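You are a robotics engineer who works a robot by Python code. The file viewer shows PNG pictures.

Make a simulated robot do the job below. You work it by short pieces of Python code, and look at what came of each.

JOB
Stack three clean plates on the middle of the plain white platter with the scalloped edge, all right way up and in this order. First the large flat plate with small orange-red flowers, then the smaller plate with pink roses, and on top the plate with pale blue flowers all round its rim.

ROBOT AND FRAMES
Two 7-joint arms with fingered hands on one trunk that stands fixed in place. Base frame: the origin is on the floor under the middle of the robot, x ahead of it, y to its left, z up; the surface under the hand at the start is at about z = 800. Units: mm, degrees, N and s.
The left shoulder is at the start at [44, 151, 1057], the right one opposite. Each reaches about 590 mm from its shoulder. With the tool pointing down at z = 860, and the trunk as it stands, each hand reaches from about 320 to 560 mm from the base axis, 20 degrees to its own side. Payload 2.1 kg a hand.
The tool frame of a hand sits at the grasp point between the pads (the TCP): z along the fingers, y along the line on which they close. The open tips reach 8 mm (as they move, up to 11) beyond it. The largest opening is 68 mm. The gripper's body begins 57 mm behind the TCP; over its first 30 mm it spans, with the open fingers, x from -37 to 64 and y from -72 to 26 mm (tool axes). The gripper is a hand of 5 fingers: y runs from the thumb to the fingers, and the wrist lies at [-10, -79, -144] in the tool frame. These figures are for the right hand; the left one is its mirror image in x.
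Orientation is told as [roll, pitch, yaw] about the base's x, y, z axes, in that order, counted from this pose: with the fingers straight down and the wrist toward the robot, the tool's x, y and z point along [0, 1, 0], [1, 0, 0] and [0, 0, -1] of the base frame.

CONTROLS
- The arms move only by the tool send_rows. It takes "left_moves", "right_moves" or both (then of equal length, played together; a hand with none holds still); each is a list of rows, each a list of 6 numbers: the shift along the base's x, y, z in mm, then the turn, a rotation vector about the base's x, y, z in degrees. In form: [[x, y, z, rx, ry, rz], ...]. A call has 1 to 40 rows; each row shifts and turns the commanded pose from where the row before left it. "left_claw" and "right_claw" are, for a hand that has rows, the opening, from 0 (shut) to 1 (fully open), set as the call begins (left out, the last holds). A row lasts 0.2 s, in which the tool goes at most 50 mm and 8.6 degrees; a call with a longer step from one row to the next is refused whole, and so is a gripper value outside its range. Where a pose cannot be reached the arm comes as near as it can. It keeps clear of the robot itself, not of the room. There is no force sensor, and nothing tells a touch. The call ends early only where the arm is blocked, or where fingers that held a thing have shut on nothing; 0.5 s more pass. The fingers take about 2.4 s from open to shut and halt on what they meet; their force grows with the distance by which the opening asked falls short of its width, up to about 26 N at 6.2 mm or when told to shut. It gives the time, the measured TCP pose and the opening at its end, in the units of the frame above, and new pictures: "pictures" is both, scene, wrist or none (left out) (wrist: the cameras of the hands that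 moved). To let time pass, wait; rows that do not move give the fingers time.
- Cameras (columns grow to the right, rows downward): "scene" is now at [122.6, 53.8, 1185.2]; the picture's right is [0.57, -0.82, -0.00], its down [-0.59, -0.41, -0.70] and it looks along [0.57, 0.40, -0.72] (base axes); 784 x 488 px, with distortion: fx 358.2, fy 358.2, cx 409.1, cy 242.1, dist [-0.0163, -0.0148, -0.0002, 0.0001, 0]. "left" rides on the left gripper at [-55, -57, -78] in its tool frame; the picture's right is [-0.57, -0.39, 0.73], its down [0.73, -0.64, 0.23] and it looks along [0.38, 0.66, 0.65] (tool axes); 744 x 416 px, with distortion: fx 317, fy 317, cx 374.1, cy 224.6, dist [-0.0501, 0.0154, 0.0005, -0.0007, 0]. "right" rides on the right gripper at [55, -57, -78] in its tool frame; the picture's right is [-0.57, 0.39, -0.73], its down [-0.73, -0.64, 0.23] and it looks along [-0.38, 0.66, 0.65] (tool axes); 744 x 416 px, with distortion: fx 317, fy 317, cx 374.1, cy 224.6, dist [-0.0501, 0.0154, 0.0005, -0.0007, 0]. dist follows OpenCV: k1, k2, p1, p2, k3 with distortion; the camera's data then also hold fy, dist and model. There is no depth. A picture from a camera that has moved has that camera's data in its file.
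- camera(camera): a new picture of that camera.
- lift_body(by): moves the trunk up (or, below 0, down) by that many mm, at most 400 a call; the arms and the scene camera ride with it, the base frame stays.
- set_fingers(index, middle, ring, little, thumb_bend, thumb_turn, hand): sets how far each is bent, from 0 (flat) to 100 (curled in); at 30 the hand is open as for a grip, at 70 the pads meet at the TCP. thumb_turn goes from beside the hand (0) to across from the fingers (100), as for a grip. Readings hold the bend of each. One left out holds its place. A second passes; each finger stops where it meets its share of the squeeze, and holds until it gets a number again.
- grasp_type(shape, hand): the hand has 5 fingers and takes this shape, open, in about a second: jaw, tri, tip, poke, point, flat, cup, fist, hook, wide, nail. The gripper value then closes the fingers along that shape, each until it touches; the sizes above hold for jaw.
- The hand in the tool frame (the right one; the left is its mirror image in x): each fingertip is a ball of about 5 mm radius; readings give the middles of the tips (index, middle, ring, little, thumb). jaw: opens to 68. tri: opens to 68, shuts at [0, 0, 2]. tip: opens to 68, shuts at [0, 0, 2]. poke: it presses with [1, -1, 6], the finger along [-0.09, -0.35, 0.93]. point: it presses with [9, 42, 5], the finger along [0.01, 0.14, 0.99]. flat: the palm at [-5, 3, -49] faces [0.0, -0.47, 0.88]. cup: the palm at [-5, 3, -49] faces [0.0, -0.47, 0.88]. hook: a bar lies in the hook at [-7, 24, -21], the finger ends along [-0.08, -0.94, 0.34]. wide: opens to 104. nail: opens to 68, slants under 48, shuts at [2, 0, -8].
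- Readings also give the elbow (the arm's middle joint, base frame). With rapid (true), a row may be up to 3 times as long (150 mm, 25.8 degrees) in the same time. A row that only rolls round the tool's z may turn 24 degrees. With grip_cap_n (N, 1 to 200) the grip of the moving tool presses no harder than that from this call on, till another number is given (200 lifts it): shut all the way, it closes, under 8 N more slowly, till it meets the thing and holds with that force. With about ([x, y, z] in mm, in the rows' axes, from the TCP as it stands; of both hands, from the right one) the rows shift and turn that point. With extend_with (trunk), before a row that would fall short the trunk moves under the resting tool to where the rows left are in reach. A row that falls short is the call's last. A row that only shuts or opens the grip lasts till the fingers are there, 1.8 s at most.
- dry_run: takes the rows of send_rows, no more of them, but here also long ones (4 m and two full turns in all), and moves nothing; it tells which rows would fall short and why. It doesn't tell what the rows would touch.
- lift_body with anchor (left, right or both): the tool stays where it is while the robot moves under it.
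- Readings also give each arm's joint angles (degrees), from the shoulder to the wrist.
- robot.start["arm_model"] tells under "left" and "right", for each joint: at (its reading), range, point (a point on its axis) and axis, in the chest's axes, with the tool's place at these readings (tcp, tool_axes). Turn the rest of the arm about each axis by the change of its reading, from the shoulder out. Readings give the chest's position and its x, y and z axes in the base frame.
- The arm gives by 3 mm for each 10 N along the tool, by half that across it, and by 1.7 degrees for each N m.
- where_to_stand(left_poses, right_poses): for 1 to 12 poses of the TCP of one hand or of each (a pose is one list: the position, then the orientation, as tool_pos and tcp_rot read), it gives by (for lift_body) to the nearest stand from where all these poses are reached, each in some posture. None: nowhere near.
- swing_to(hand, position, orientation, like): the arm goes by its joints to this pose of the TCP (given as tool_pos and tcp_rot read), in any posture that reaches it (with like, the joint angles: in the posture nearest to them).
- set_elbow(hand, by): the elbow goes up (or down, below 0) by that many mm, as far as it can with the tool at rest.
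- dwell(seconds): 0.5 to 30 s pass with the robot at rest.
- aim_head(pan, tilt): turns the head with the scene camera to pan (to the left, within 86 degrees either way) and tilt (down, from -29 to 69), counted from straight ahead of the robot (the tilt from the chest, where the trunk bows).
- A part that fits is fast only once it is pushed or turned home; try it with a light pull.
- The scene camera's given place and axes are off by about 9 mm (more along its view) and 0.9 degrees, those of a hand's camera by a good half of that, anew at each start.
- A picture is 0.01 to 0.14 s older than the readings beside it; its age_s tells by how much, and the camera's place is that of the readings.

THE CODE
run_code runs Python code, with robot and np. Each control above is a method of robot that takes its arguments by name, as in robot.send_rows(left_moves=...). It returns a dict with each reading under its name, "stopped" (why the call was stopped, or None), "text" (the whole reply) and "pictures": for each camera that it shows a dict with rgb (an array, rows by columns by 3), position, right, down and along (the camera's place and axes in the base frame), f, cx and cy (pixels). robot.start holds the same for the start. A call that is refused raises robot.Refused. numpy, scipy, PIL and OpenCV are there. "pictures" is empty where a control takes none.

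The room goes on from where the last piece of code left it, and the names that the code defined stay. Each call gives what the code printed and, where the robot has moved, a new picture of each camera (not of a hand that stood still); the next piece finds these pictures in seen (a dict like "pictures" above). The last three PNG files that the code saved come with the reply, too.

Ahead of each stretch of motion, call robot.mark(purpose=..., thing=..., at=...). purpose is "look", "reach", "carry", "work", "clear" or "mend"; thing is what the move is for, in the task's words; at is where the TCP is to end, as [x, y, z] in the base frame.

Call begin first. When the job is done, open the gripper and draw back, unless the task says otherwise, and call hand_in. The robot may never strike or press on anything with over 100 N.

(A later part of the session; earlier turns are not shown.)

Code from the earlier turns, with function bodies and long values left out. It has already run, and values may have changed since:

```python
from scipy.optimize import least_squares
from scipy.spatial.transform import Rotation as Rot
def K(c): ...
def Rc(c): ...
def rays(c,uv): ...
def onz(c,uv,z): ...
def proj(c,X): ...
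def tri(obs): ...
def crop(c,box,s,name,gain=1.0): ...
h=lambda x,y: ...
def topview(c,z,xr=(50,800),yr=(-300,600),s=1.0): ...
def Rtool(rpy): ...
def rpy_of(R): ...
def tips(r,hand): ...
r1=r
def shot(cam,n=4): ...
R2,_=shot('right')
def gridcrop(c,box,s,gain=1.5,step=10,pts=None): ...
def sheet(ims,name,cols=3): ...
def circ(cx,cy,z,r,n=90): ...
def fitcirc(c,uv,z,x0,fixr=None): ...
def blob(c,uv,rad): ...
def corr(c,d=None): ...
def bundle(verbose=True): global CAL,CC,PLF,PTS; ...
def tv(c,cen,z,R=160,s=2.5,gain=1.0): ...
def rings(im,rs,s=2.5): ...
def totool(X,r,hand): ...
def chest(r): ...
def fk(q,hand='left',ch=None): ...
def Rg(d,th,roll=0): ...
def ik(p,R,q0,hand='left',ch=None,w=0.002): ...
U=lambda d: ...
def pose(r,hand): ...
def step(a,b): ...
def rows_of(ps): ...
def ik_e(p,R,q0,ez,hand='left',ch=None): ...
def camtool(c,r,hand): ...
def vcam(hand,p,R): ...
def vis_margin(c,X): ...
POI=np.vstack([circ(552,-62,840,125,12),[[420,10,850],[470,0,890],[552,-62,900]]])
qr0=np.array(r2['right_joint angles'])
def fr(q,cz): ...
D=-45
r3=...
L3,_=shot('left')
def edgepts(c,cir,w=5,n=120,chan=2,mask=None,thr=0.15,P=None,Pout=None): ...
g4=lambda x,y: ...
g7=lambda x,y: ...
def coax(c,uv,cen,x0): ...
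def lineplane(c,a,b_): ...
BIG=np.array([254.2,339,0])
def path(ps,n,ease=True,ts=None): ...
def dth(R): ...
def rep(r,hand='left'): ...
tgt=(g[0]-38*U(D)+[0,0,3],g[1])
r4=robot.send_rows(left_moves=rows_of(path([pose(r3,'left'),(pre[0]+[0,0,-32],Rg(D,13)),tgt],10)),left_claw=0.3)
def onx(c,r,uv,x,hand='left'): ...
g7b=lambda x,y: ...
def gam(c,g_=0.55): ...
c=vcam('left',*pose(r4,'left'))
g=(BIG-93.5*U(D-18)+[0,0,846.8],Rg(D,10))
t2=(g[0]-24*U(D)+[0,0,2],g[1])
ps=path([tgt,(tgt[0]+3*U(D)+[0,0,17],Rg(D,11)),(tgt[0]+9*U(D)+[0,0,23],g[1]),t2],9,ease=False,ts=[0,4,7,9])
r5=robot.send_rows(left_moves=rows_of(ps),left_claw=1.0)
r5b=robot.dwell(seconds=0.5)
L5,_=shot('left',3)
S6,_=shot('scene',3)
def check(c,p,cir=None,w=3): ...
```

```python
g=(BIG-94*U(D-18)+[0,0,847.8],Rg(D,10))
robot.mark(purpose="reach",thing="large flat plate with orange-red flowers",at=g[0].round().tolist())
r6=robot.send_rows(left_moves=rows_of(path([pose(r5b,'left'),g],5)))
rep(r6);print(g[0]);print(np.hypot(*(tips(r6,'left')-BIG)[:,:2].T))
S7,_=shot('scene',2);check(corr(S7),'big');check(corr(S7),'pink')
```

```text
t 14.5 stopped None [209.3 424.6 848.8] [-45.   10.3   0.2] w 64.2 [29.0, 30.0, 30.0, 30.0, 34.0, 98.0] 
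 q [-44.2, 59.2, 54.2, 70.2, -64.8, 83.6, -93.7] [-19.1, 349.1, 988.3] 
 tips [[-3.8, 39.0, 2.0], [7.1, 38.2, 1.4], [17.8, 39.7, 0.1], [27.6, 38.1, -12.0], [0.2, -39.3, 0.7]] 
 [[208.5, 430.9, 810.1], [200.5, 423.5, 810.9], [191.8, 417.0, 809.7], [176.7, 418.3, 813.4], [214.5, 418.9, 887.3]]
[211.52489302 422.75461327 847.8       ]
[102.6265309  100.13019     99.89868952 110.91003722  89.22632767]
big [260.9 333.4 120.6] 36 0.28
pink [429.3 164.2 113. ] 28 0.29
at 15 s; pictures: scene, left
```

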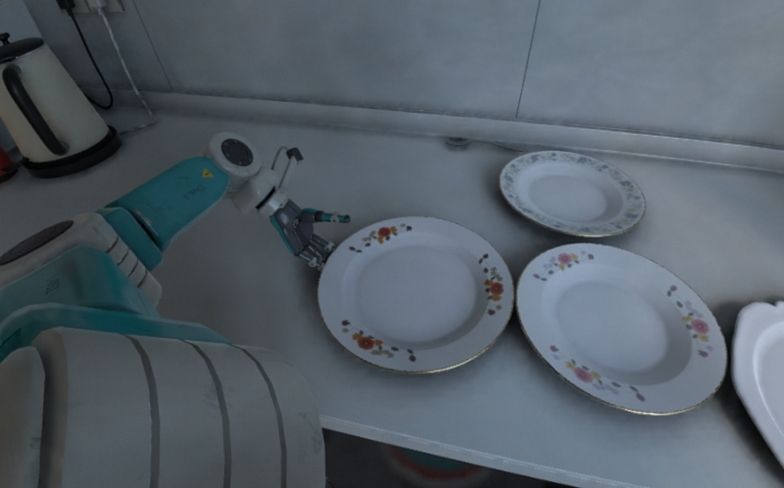

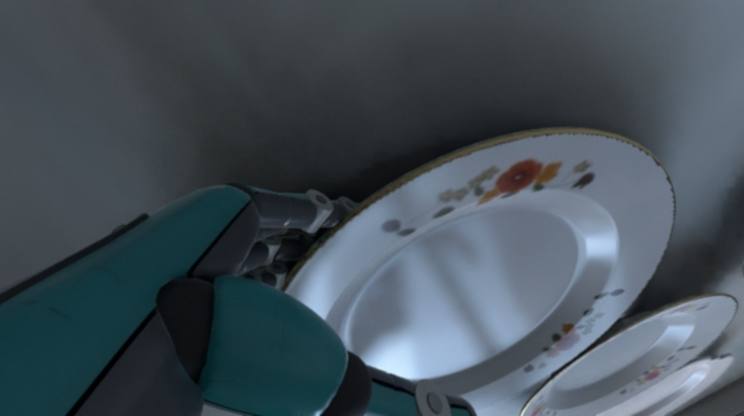

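```python
c=corr(S7)
b=check(c,'big',(260.9,333.4,824.8,121),4);pk=check(c,'pink',(429.3,164.2,826.4,113.3),4);check(c,'blue')
L6,_=shot('left',2); check(corr(L6),'big',(260.5,333,824,122),6)
FG={30:np.array([[[-6,19,-53],[-5,26.5,-23],[-4.5,32.5,-7.6],[-4.2,38.4,2.2]],[[7,23,-53],[7,39,-26],[7.3,41.3,-9],[7.4,39.1,2.6]],[[18,21,-55],[18,34,-27.5],[18.3,38,-11],[18.4,39.4,-.1]],[[28,15,-56],[28,25.5,-31.5],[28,31,-19.5],[28,37.3,-11.6]],[[0,-22,-62],[0,-30,-33],[0,-36,-12],[0,-39.1,.6]]]),
58:np.array([[[-6,19,-53],[-5,23,-23],[-4,19.8,-7],[-3.2,15.4,2.7]],[[7,23,-53],[7,29.3,-21.5],[7.3,22.9,-5.7],[7.5,15.3,3]],[[18,21,-55],[18,25.5,-24],[18.3,20.5,-9.5],[18.6,15.3,-.2]],[[28,15,-56],[28,24,-31],[28,20.7,-16.7],[27.6,16.3,-7.9]],[[0,-22,-62],[0,-25.7,-33.5],[0,-22,-11],[0,-15.3,1.9]]])}
def fingers(b):
    b=np.broadcast_to(np.array(b,float),(5,)); out=[]
    for i in range(5):
        t=(b[i]-30)/28; A,B=FG[30][i],FG[58][i]; pts=[A[0]]
        for j in range(3):
            a,bb=A[j+1]-A[j],B[j+1]-B[j]; an=(1-t)*np.arctan2(a[1],a[2])+t*np.arctan2(bb[1],bb[2]); tt=np.clip(t,0,1); l=(1-tt)*np.hypot(*a[1:])+tt*np.hypot(*bb[1:])
            pts.append(pts[-1]+[a[0],l*np.sin(an),l*np.cos(an)])
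        out.append(pts)
    return np.array(out)
RAD=np.array([6.5,6.3,5.8,5.2]); SS=np.linspace(0,3,25)
def balls(b):
    Fg=fingers(b); return np.array([[np.interp(SS,range(4),Fg[i,:,k]) for k in range(3)] for i in range(5)]).transpose(0,2,1),np.interp(SS,range(4),RAD)
PROF=dict(big=np.array([[0,5.1],[77.5,5.1],[95,16.6],[120.3,22.3]]),pink=np.array([[0,5],[63.5,5],[83.5,17],[112,24.3]]))
PROF['blue']=PROF['pink']*[0.992,1]
def dprof(X,cen,prof,Rp=np.eye(3),t=1.9):
    Y=(X-cen)@Rp; Q=np.stack([np.hypot(Y[...,0],Y[...,1]),Y[...,2]],-1); d=1e9
    for a,b_ in zip(prof[:-1],prof[1:]):
        s=np.clip(((Q-a)@(b_-a))/((b_-a)@(b_-a)),0,1); d=np.minimum(d,np.linalg.norm(Q-a-s[...,None]*(b_-a),axis=-1))
    return d-t
def clear(ps,b,cen,prof):
    B,rad=balls(b); W=ps[0]+B@ps[1].T
    return np.round((dprof(W,cen,prof)-rad).min(1),1),np.round((W[...,2]-rad).min(1)-800,1)
BIG2=np.array([b[0]-.6,b[1]-.8,800])
print('now',clear(pose(r6,'left'),30,BIG2,PROF['big'])); print('r4',clear(pose(r4,'left'),58,BIG+[0,0,800],PROF['big']))
def maxdepth(bend,th,roll,off,prof,cl=0.6):
    R=Rg(0,th,roll);B,rad=balls(bend);W=B@R.T; z=800+cl-(W[...,2]-rad).min()
    for rt in np.arange(135,70,-.5):
        cen=np.r_[(rt*U(-off))[:2],800]; Wt=W+[0,0,z]; d=(dprof(Wt,cen,prof)-rad).min(1)
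        if d.min()<0.3: break
    return rt,round(z,1),np.round(np.hypot(*(Wt[:,-1]-cen)[:,:2].T),1),int(np.argmin(d))
for bend in (44,51,58,63):
    res=[]
    for th in range(6,44,2):
        for roll in (-15,-10,-5,0,5):
            m=maxdepth(bend,th,roll,16,PROF['big']); res.append((m[2][:3].mean().round(1),th,roll,m))
    res.sort(key=lambda a:a[0]); print(bend,*res[:4],sep='\n   ')
```

```text
big [261.7 332.2 121.2] 120 0.38
pink [430.  162.8 113.5] 117 0.39
blue [579.1 355.7 112.9] 119 0.32
big [259.  329.3 125. ] 65 0.43
now (array([-4.1,  2.6,  0.6, -1.8, 54.8]), array([ 5.4,  4. ,  4.8,  8.9, 75. ]))
r4 (array([13.8, 11.3, 12.4, 18.7, 16.3]), array([ 4.7, -1.8,  2.5,  5.5, 37.5]))
44
   (np.float64(103.1), 8, 0, (np.float64(104.0), np.float64(837.7), array([104.6, 101.9, 102.9, 111.1,  97.7]), 0))
   (np.float64(103.6), 10, 0, (np.float64(103.5), np.float64(837.0), array([105. , 102.3, 103.4, 111.6,  96.3]), 3))
   (np.float64(105.0), 12, 0, (np.float64(104.0), np.float64(836.6), array([106.4, 103.8, 104.8, 112.9,  95.9]), 3))
   (np.float64(105.9), 14, 0, (np.float64(104.0), np.float64(836.1), array([107.3, 104.7, 105.7, 113.8,  95.1]), 3))
51
   (np.float64(102.2), 18, 5, (np.float64(99.5), np.float64(831.4), array([103.8, 100.9, 101.9, 109.1,  90.2]), 0))
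   (np.float64(102.3), 18, 0, (np.float64(100.0), np.float64(830.8), array([103.7, 101. , 102.2, 109.6,  91.2]), 3))
   (np.float64(102.5), 16, 5, (np.float64(100.5), np.float64(831.9), array([104.1, 101.2, 102.2, 109.4,  91.8]), 0))
   (np.float64(102.9), 20, 5, (np.float64(99.5), np.float64(830.9), array([104.5, 101.6, 102.6, 109.7,  89.5]), 0))
58
   (np.float64(99.4), 26, 5, (np.float64(95.5), np.float64(825.1), array([101.3,  97.9,  99.1, 106. ,  87.1]), 0))
   (np.float64(99.4), 28, 5, (np.float64(95.0), np.float64(824.5), array([101.2,  97.9,  99.1, 106. ,  86.2]), 0))
   (np.float64(100.4), 30, 5, (np.float64(95.5), np.float64(824.0), array([102.2,  98.9, 100. , 106.8,  86.3]), 0))
   (np.float64(100.9), 24, 5, (np.float64(97.5), np.float64(825.6), array([102.8,  99.4, 100.6, 107.6,  89.5]), 0))
63
   (np.float64(101.8), 30, 5, (np.float64(98.0), np.float64(820.9), array([103.8, 100.3, 101.3, 108.7,  91.8]), 3))
   (np.float64(103.5), 28, 5, (np.float64(100.0), np.float64(821.7), array([105.5, 101.9, 103. , 110.4,  94.1]), 2))
   (np.float64(107.1), 26, 5, (np.float64(104.0), np.float64(822.8), array([109.1, 105.5, 106.6, 114. ,  98.5]), 2))
   (np.float64(110.1), 30, 0, (np.float64(106.5), np.float64(820.3), array([112. , 108.6, 109.6, 116.8, 100.6]), 3))
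at 15 s; pictures: none, as the robot has not moved
```

```python
def circ3(x,R_,n=120,dz=0):
    t=np.linspace(0,2*np.pi,n,endpoint=False); M=Rot.from_rotvec([x[3],x[4],0],degrees=True).as_matrix()
    return x[:3]+np.c_[R_*np.cos(t),R_*np.sin(t),np.full(n,dz)]@M.T
def res3(x,obs,R_):
    n=Rot.from_rotvec([x[3],x[4],0],degrees=True).apply([0,0,1]);o=[]
    for c,uv in obs:
        if len(uv)==0: continue
        P=circ3(x,R_,720);q=(P-c['position'])@Rc(c).T;ok=(q[:,2]>0)&(np.hypot(q[:,0],q[:,1])/np.abs(q[:,2])<1.7)
        Q=proj(c,P);T=np.roll(Q,-1,0)-np.roll(Q,1,0);T/=np.linalg.norm(T,axis=1)[:,None];Q=Q[ok];T=T[ok]
        i=np.argmin(((uv[:,None]-Q[None])**2).sum(2),1);d=uv-Q[i];o.append(d[:,0]*T[i,1]-d[:,1]*T[i,0])
    return np.concatenate(o)
def fit3(cams,x,R_,ws=(8,5,3,3),seed=None,thr=0.3):
    x=np.array(x,float)
    if seed is not None: x=least_squares(res3,x,args=(list(zip(cams,[np.array(s,float).reshape(-1,2) for s in seed])),R_),loss='soft_l1',x_scale=[1,1,1,.5,.5],diff_step=None).x
    for w in ws:
        obs=[(c,edgepts(c,None,w=w,thr=thr,P=circ3(x,R_),Pout=circ3(x,R_+1))) for c in cams]
        s=least_squares(res3,x,args=(obs,R_),loss='cauchy',f_scale=0.7,x_scale=[1,1,1,.5,.5]);x=s.x
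    n=Rot.from_rotvec([x[3],x[4],0],degrees=True).apply([0,0,1])
    print('rim centre',np.round(x[:3],1),'tilt',round(np.hypot(x[3],x[4]),1),'low side az',round(np.degrees(np.arctan2(n[1],n[0]))),'n',[len(o[1]) for o in obs],'inl',(np.abs(s.fun)<1).sum())
    return x
def show(cams,X,name,gain=1.4):
    ims=[]
    for c in cams:
        q=(X-c['position'])@Rc(c).T;ok=(q[:,2]>0)&(np.hypot(q[:,0],q[:,1])/np.abs(q[:,2])<1.7)
        ims.append(gridcrop(c,(0,0,c['rgb'].shape[1],c['rgb'].shape[0]),2,gain,100,proj(c,X[ok])))
    sheet(ims,name,1)
x=fit3([corr(S6),corr(L5)],[254,339,824.5,0,0],121.5)
x=fit3([corr(S7),corr(L6)],[261,332,825,0,0],121.5)
BIG2=np.array([x[0],x[1],800])
p6=pose(r6,'left'); print('off',D-np.degrees(np.arctan2(*(BIG2-p6[0])[[1,0]])))
g=(BIG2-96*U(D-16)+[0,0,25],Rg(D,27,5))
t3=(g[0]-11*U(D)+[0,0,1],g[1]); print(p6[0],t3[0],g[0])
for k,ps_ in enumerate(path([p6,t3],10,ease=False)):
    for T in (8.5,10):
        a=clear(ps_,30+28*min(k/T,1),BIG2,PROF['big']); print(a[0].min(),a[1].min(),end=' | ')
    print()
print(clear(g,58,BIG2,PROF['big']))
```

```text
rim centre [254.9 339.6 825. ] tilt 0.3 low side az 44 n [120, 70] inl 173
rim centre [261.4 331.  825.5] tilt 0.5 low side az 13 n [119, 69] inl 174
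off 15.907463697212684
[209.3 424.6 848.8] [207.0508489  422.76031344 826.        ] [214.82902349 414.98213884 825.        ]
-3.8 4.0 | -3.8 4.0 | 
-3.2 4.0 | -3.0 3.7 | 
-2.7 4.0 | -2.3 3.5 | 
-2.1 4.1 | -1.5 3.2 | 
-1.6 4.2 | -0.8 3.0 | 
-1.2 4.3 | -0.1 2.8 | 
-0.8 4.4 | 0.5 2.6 | 
-0.8 4.5 | 1.1 2.4 | 
-1.2 4.6 | 1.8 2.2 | 
-0.4 3.7 | 1.8 2.0 | 
1.7 1.8 | 1.7 1.8 | 
(array([ 0.4,  0.7,  0.5,  0.3, 15.3]), array([ 5.2,  0.8,  3.7,  5.9, 32.5]))
at 15 s; pictures: none, as the robot has not moved
```

```python
BIG2=np.array([261,331,800.])
g=(BIG2-96*U(D-16)+[0,0,25.2],Rg(D,27,5)); t3=(g[0]-11*U(D)+[0,0,1],g[1])
robot.mark(purpose="reach",thing="large flat plate with orange-red flowers",at=g[0].round().tolist())
r7=robot.send_rows(left_moves=rows_of(path([(np.array([211.0,423.2,848.0]),p6[1]),t3],10,ease=False)),left_claw=0.3)
rep(r7);print(t3[0])
tz=tips(r7,'left')[:3,2]
if r7['stopped'] is None and tz.max()<814.5:
    r8=robot.send_rows(left_moves=rows_of(path([pose(r7,'left'),g],4)))
    rep(r8);print(g[0])
    S8,_=shot('scene',2);L7,_=shot('left',2);x=fit3([corr(S8),corr(L7)],[261,331,825,0,0],121.5);check(corr(S8),'pink',(430,162.8,826.4,113.3))
    print(np.hypot(*(tips(r8,'left')-x[:3])[:,:2].T))
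```

```text
t 17.1 stopped None [207.1 423.4 827.3] [-42.2  26.7   5.2] w 18.9 [60.0, 59.0, 58.0, 58.0, 60.0, 100.0] 
 q [-50.0, 56.2, 57.2, 86.1, -82.6, 75.0, -82.3] [-33.1, 343.3, 988.5] 
 tips [[-3.9, 13.7, 1.8], [6.7, 14.0, 2.4], [17.7, 14.5, 0.3], [27.9, 16.0, -7.5], [-0.5, -15.8, 1.1]] 
 [[207.4, 430.2, 814.7], [200.3, 422.5, 813.2], [191.1, 416.2, 812.7], [178.3, 414.2, 813.9], [212.3, 417.2, 840.9]]
[206.68010186 422.74166648 826.2       ]
at 17 s; pictures: scene, left
```

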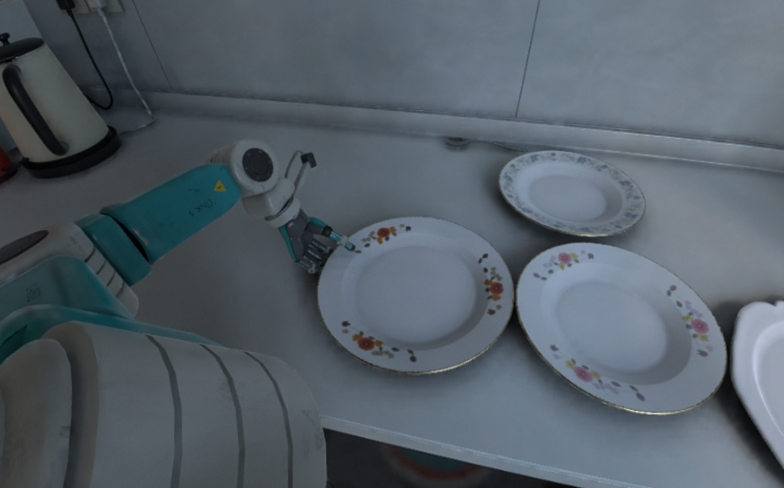

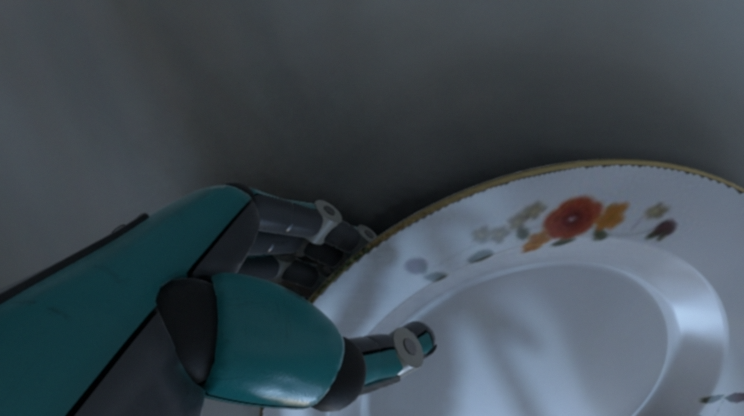

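```python
g=(BIG2-95.5*U(D-16)+[0,0,23.6],Rg(D,27,5)); p7=pose(r7,'left')
r8=robot.send_rows(left_moves=rows_of(path([p7,(p7[0]+2*U(D)+[0,0,-3.2],g[1]),g],5,ease=False,ts=[0,2,5])))
rep(r8);print(g[0])
S8,_=shot('scene',2);L7,_=shot('left',2);x=fit3([corr(S8),corr(L7)],[261,331,825,0,0],121.5);check(corr(S8),'pink',(430,162.8,826.4,113.3))
print(np.hypot(*(tips(r8,'left')-x[:3])[:,:2].T))
```

```text
t 18.6 stopped None [214.6 415.  824.8] [-42.9  27.    5.1] w 18.9 [59.0, 59.0, 58.0, 58.0, 60.0, 100.0] 
 q [-49.5, 56.8, 55.4, 87.6, -83.0, 73.8, -80.6] [-30.0, 345.3, 985.0] 
 tips [[-3.5, 15.5, 2.3], [8.6, 14.3, 3.1], [17.7, 14.5, 0.3], [27.9, 16.0, -7.5], [-0.5, -15.8, 1.1]] 
 [[214.5, 421.9, 810.3], [206.8, 412.5, 810.0], [198.4, 408.0, 810.2], [185.7, 406.2, 811.5], [219.8, 408.7, 838.4]]
[214.70068127 414.52618203 823.6       ]
rim centre [261.7 331.1 825.2] tilt 0.5 low side az 31 n [119, 22] inl 116
pink [430.8 162.9 113.5] 116 0.39
[102.32722991  98.21552254  99.54152871 106.80008502  88.13302043]
at 19 s; pictures: scene, left
```

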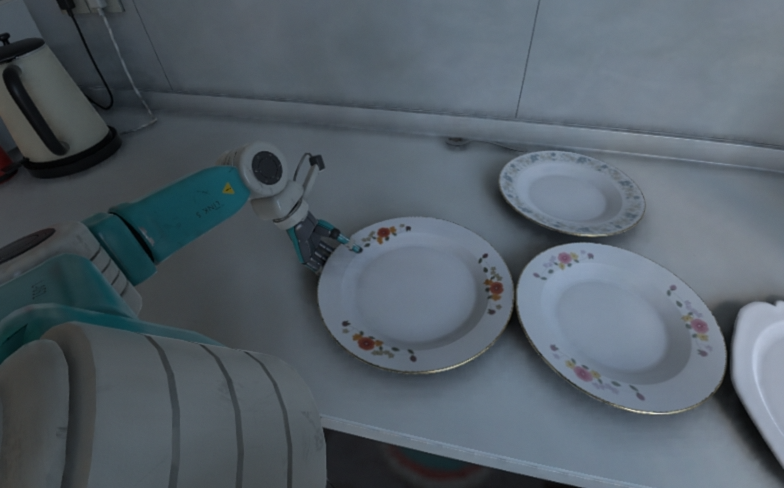

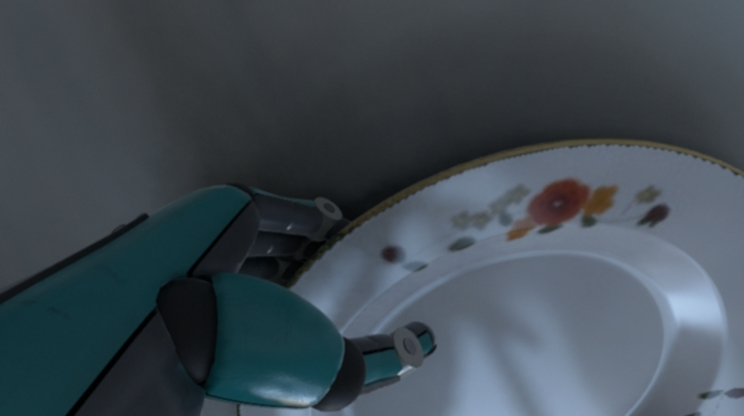

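```python
p8=pose(r8,'left')
t4=(p8[0]-6*U(D)+[0,0,9],Rg(D,12,0))
r9=robot.send_rows(left_moves=rows_of(path([p8,t4],5))+[[0]*6]*3,left_claw=0.0)
rep(r9);print(t4[0])
S9,_=shot('scene',2);L8,_=shot('left',2)
ax=np.cross([0,0,1],U(D-16))
x=fit3([corr(S9),corr(L8)],[259,333,831,ax[0]*5,ax[1]*5],121.5)
print(np.hypot(*(tips(r9,'left')-x[:3])[:,:2].T))
show([corr(S9),corr(L8)],circ3(x,121.5,60),'c2.png')
```

```text
t 20.4 stopped None [210.3 419.8 831.8] [-44.9  11.7   0. ] w 7.4 [65.0, 63.0, 62.0, 65.0, 77.0, 100.0] 
 q [-40.5, 57.5, 50.7, 70.8, -68.6, 82.3, -93.4] [-14.2, 345.4, 977.4] 
 tips [[-4.0, 10.1, 2.6], [6.4, 10.5, 2.5], [17.2, 12.6, -0.1], [28.1, 10.7, -8.3], [0.2, 1.6, 0.2]] 
 [[213.5, 422.3, 821.4], [206.0, 415.0, 821.0], [196.3, 409.5, 819.5], [183.2, 407.2, 823.0], [210.1, 419.7, 830.2]]
[210.35735931 419.24264069 833.8       ]
rim centre [261.9 331.  827.9] tilt 2.8 low side az -21 n [120, 49] inl 139
[103.28534297 100.88535493 102.26299264 109.49956477 102.7303605 ]
at 20 s; pictures: scene, left, c2.png
```

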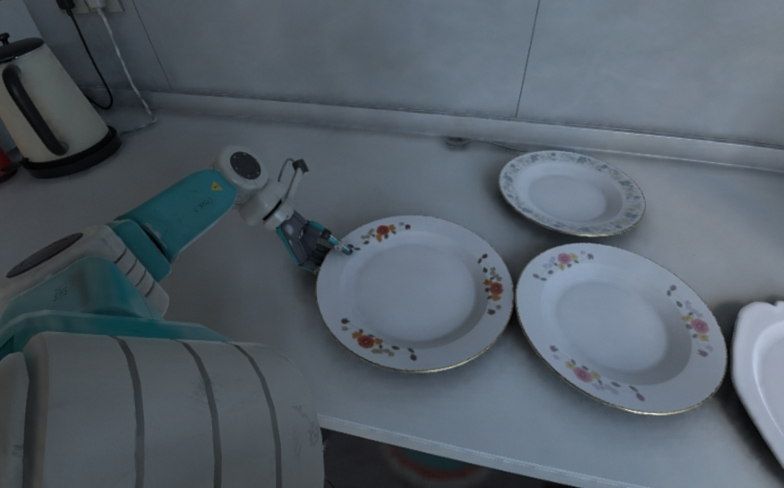

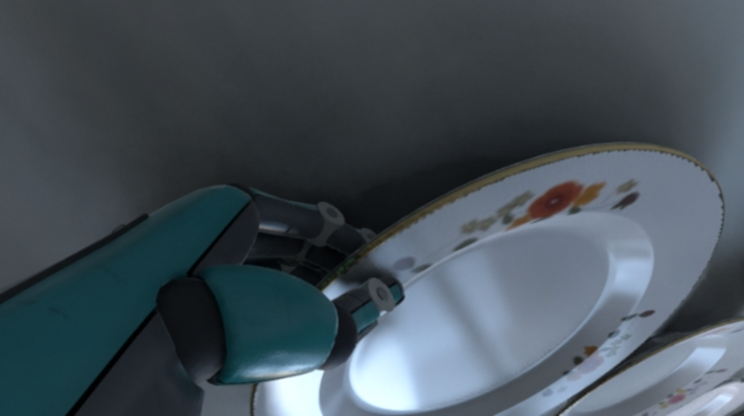

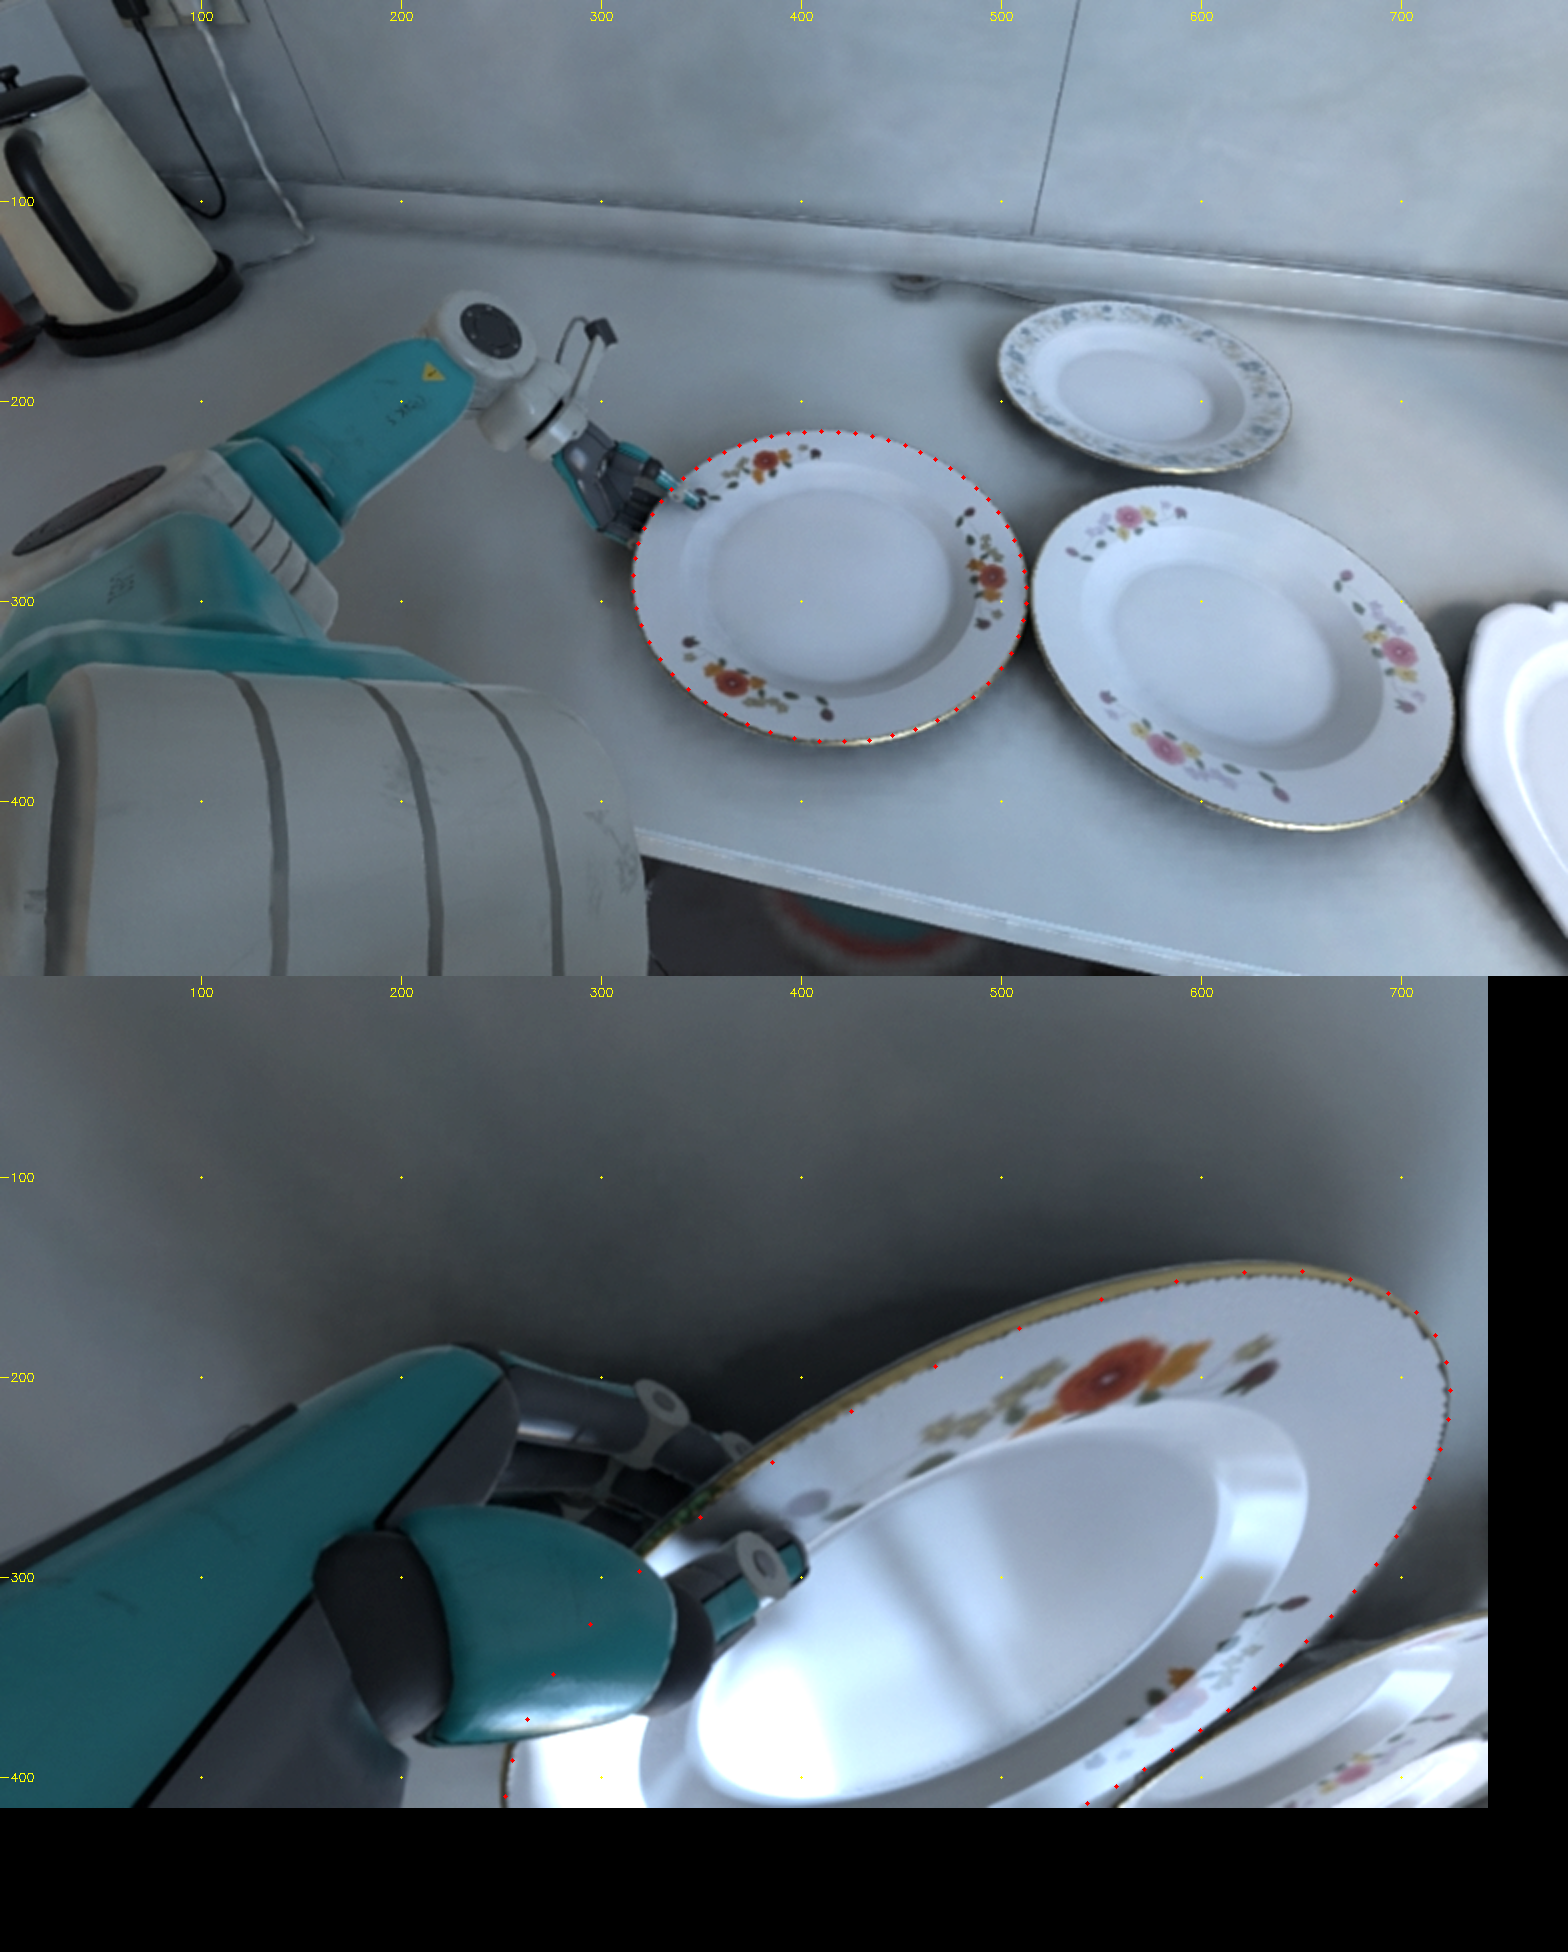

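```python
robot.mark(purpose="carry",thing="large flat plate with orange-red flowers",at=[468,-10,840])
t5=(t4[0]-12*U(D)+[0,0,26],Rg(D,-8,0))
r10=robot.send_rows(left_moves=rows_of(path([t4,(t4[0]-8*U(D)+[0,0,8],Rg(D,5)),t5],8)))
rep(r10);print(t5[0])
S10,_=shot('scene',2);L9,_=shot('left',2)
x=fit3([corr(S10)],[255,338,842,ax[0]*7,ax[1]*7],121.3,ws=(12,8,5,3))
x=fit3([corr(S10),corr(L9)],x,121.5)
print(np.linalg.norm(tips(r10,'left')-x[:3],axis=1))
show([corr(S10),corr(L9)],circ3(x,121.5,60),'c3.png')
```

```text
t 22.5 stopped None [203.3 426.8 856.4] [-44.8  -7.5  -0.2] w 8.0 [64.0, 62.0, 64.0, 69.0, 76.0, 100.0] 
 q [-29.1, 58.1, 47.6, 50.7, -56.2, 96.3, -105.7] [1.0, 343.1, 962.3] 
 tips [[-5.1, 11.6, 1.9], [6.2, 12.8, 2.3], [18.1, 12.1, 1.0], [26.6, 7.6, -9.3], [-0.7, 0.6, 0.6]] 
 [[209.3, 428.0, 845.1], [201.7, 419.6, 844.0], [192.3, 412.1, 844.6], [178.7, 413.7, 847.7], [204.3, 426.8, 855.9]]
[201.87207794 427.72792206 859.8       ]
Traceback (most recent call last):
  File "code32", line 7, in <module>
    x=fit3([corr(S10)],[255,338,842,ax[0]*7,ax[1]*7],121.3,ws=(12,8,5,3))
  File "code28", line 18, in fit3
    s=least_squares(res3,x,args=(obs,R_),loss='cauchy',f_scale=0.7,x_scale=[1,1,1,.5,.5]);x=s.x
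  File "code28", line 11, in res3
    i=np.argmin(((uv[:,None]-Q[None])**2).sum(2),1);d=uv-Q[i];o.append(d[:,0]*T[i,1]-d[:,1]*T[i,0])
ValueError: attempt to get argmin of an empty sequence
at 22 s; pictures: scene, left
```

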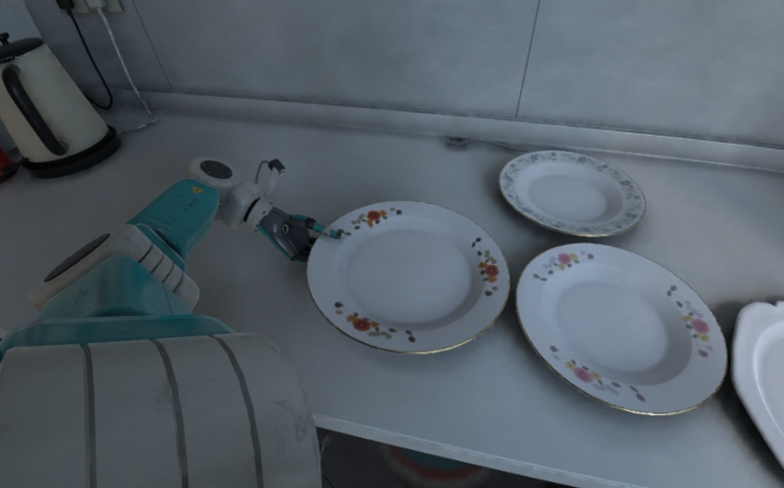

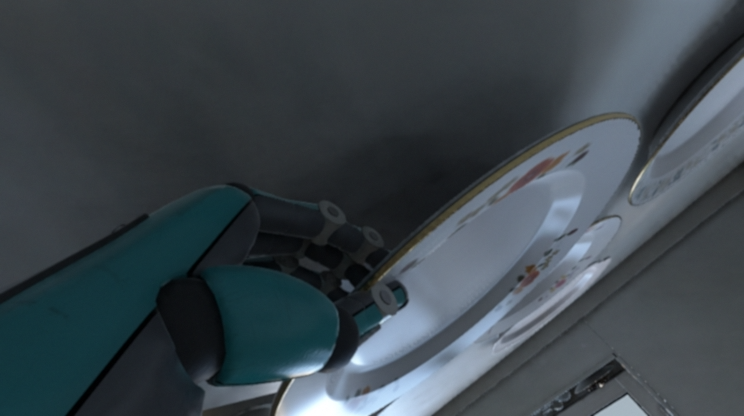

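```python
def fit3(cams,x,R_,ws=(8,5,3,3),seed=None,thr=0.3,masks=None):
    x=np.array(x,float); masks=masks or [None]*len(cams)
    def ls(x,obs,**k):
        s=least_squares(lambda d:res3(x+d,obs,R_),np.zeros(5),x_scale=[1,1,1,.5,.5],bounds=(-40,40),**k);return x+s.x,s
    if seed is not None: obs=list(zip(cams,[np.array(s,float).reshape(-1,2) for s in seed])); x,s=ls(x,obs,loss='soft_l1')
    for w in ws:
        obs=[(c,edgepts(c,None,w=w,thr=thr,mask=m,P=circ3(x,R_),Pout=circ3(x,R_+1))) for c,m in zip(cams,masks)]
        x,s=ls(x,obs,loss='cauchy',f_scale=0.7)
    n=Rot.from_rotvec([x[3],x[4],0],degrees=True).apply([0,0,1])
    print('rim centre',np.round(x[:3],1),'tilt',round(np.hypot(x[3],x[4]),1),'low side az',round(np.degrees(np.arctan2(n[1],n[0]))),'n',[len(o[1]) for o in obs],'inl',(np.abs(s.fun)<1).sum())
    return x
x=fit3([corr(S10),corr(L9)],[255,338,842,ax[0]*7,ax[1]*7],121.5,ws=(4,3),seed=[[(307,270),(400,201),(510,280),(415,353),(340,217),(470,221),(480,329),(340,330)],[(615,116),(639,140),(500,168),(420,237),(600,220),(540,290)]])
def inplate(X,x):
    Y=(X-x[:3])@Rot.from_rotvec([x[3],x[4],0],degrees=True).as_matrix();return np.round(np.c_[np.hypot(Y[:,0],Y[:,1]),Y[:,2]],1).tolist()
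print(inplate(tips(r10,'left'),x),'foot low',circ3(x,72,dz=-24.5)[:,2].min())
show([corr(S10),corr(L9)],circ3(x,121.5,60),'c3.png')
```

```text
rim centre [259.9 341.4 851.7] tilt 5.0 low side az -12 n [111, 42] inl 136
[[99.7, -12.3], [96.7, -13.9], [97.0, -14.0], [108.1, -12.1], [102.0, -2.0]] foot low 820.9678146070939
at 22 s; pictures: c3.png
```

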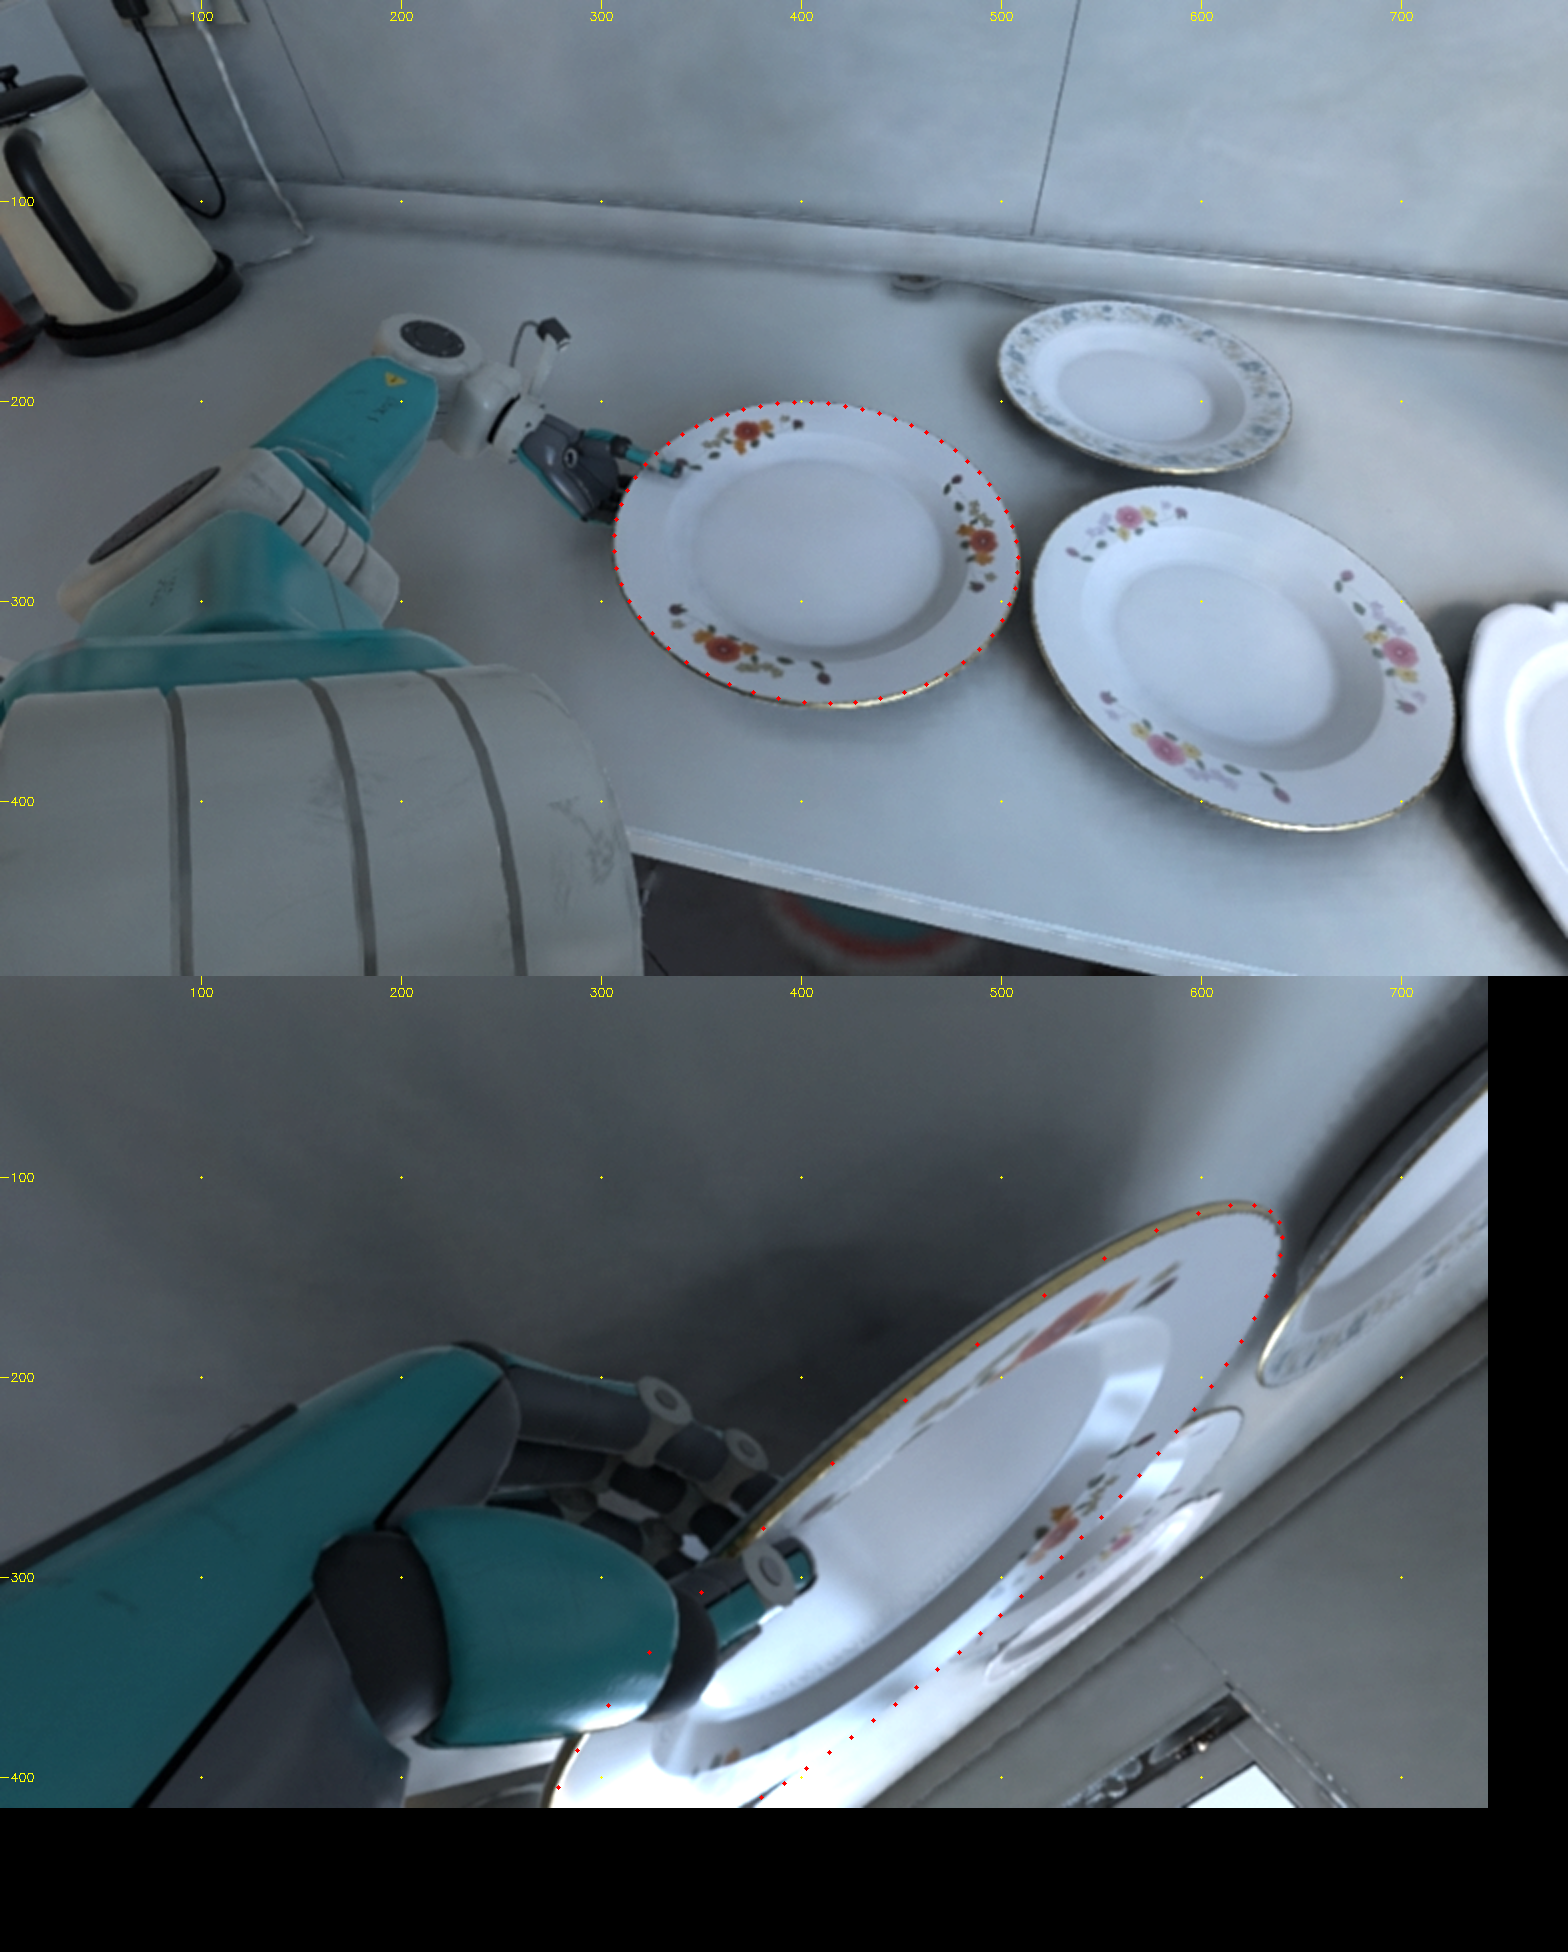

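```python
def held(x,r):
    p,R=pose(r,'left'); n=Rot.from_rotvec([x[3],x[4],0],degrees=True).apply([0,0,1]); return R.T@(x[:3]-p),R.T@n
def handfor(H,cen,rho,phi):
    c_,n_=H; u=c_-n_*(c_@n_);u/=np.linalg.norm(u); A=np.c_[u,np.cross(n_,u),n_]
    f=np.radians(phi); uw=U(rho)*np.cos(f)-np.array([0,0,np.sin(f)]); nw=U(rho)*np.sin(f)+np.array([0,0,np.cos(f)]); B=np.c_[uw,np.cross(nw,uw),nw]
    R=B@A.T; return np.array(cen,float)-R@c_,R
def platefrom(H,ps):
    n=ps[1]@H[1]; ax_=np.cross([0,0,1],n); a=np.degrees(np.arcsin(np.linalg.norm(ax_))); return np.r_[ps[0]+ps[1]@H[0],(ax_/max(np.linalg.norm(ax_),1e-9)*a)[:2]]
H1=held(x,r10);print(H1)
r11=robot.aim_head(pan=-12,tilt=45); rep(r11)
L10,_=shot('left',2); print(np.abs(L10['rgb'].astype(int)-L9['rgb']).mean())
qr1=np.array([45,55,-25,70,-60,82,-62.])
for t in np.linspace(0,1,6):
    p,R,J=fk(qr0+(qr1-qr0)*t,'right');print(np.round(p),dth(R),np.round(J[3]),np.round(J[5]))
c=vcam('right',p,R);print(c['position'],vis_margin(c,POI).round())
sheet([L9['rgb'],L10['rgb']],'c4.png',1)
```

```text
(array([20.64599616, 17.86735569, 98.81457042]), array([-0.04418897, -0.97832382,  0.20231126]))
t 24.3 stopped None [203.8 426.4 856.9] [-44.8  -7.7  -0.4] w 7.9 [64.0, 61.0, 63.0, 69.0, 76.0, 100.0] 
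 q [-29.0, 58.2, 47.5, 50.6, -56.1, 96.4, -105.5] [1.0, 343.1, 962.3] 
 tips [[-5.1, 11.6, 1.9], [6.2, 12.8, 2.3], [18.1, 12.1, 1.0], [26.6, 7.6, -9.3], [-0.1, 0.9, 0.9]] 
 [[209.8, 427.5, 845.6], [202.2, 419.1, 844.6], [192.8, 411.7, 845.2], [179.2, 413.3, 848.3], [204.6, 425.8, 856.1]]
8.471545871243451
code20:14: RuntimeWarning: invalid value encountered in arcsin
  z=R[:,2]; d=np.degrees(np.arctan2(z[1],z[0])); th=np.degrees(np.arcsin(-z[2])); return np.round([d,th,np.degrees(np.arcsin(-R[2,0]))],1)
[ 390.   44. 1089.] [ 4.5  nan -0. ] [ 243. -138. 1148.] [ 310.   34. 1233.]
[ 399.   20. 1044.] [126.3  59.  -20.1] [ 258. -179. 1097.] [ 368.  -39. 1195.]
[ 408.  -17. 1008.] [117.3  31.6 -27.1] [ 252. -220. 1046.] [ 404. -120. 1136.]
[415. -69. 975.] [103.6   9.9 -19. ] [ 227. -258. 1003.] [ 411. -204. 1070.]
[ 414. -137.  945.] [85.4 -4.  -2.9] [ 189. -293.  975.] [ 388. -284. 1013.]
[ 403. -211.  923.] [64.7 -9.3 14. ] [ 145. -323.  966.] [ 345. -355.  978.]
[ 425.08399164 -312.77329587  950.10663417] [  3.  71. 138. 175. 125.  86.  56.  68.  82. -22. -68. -49.  81. 127.
 119.]
at 24 s; pictures: scene, c4.png
```

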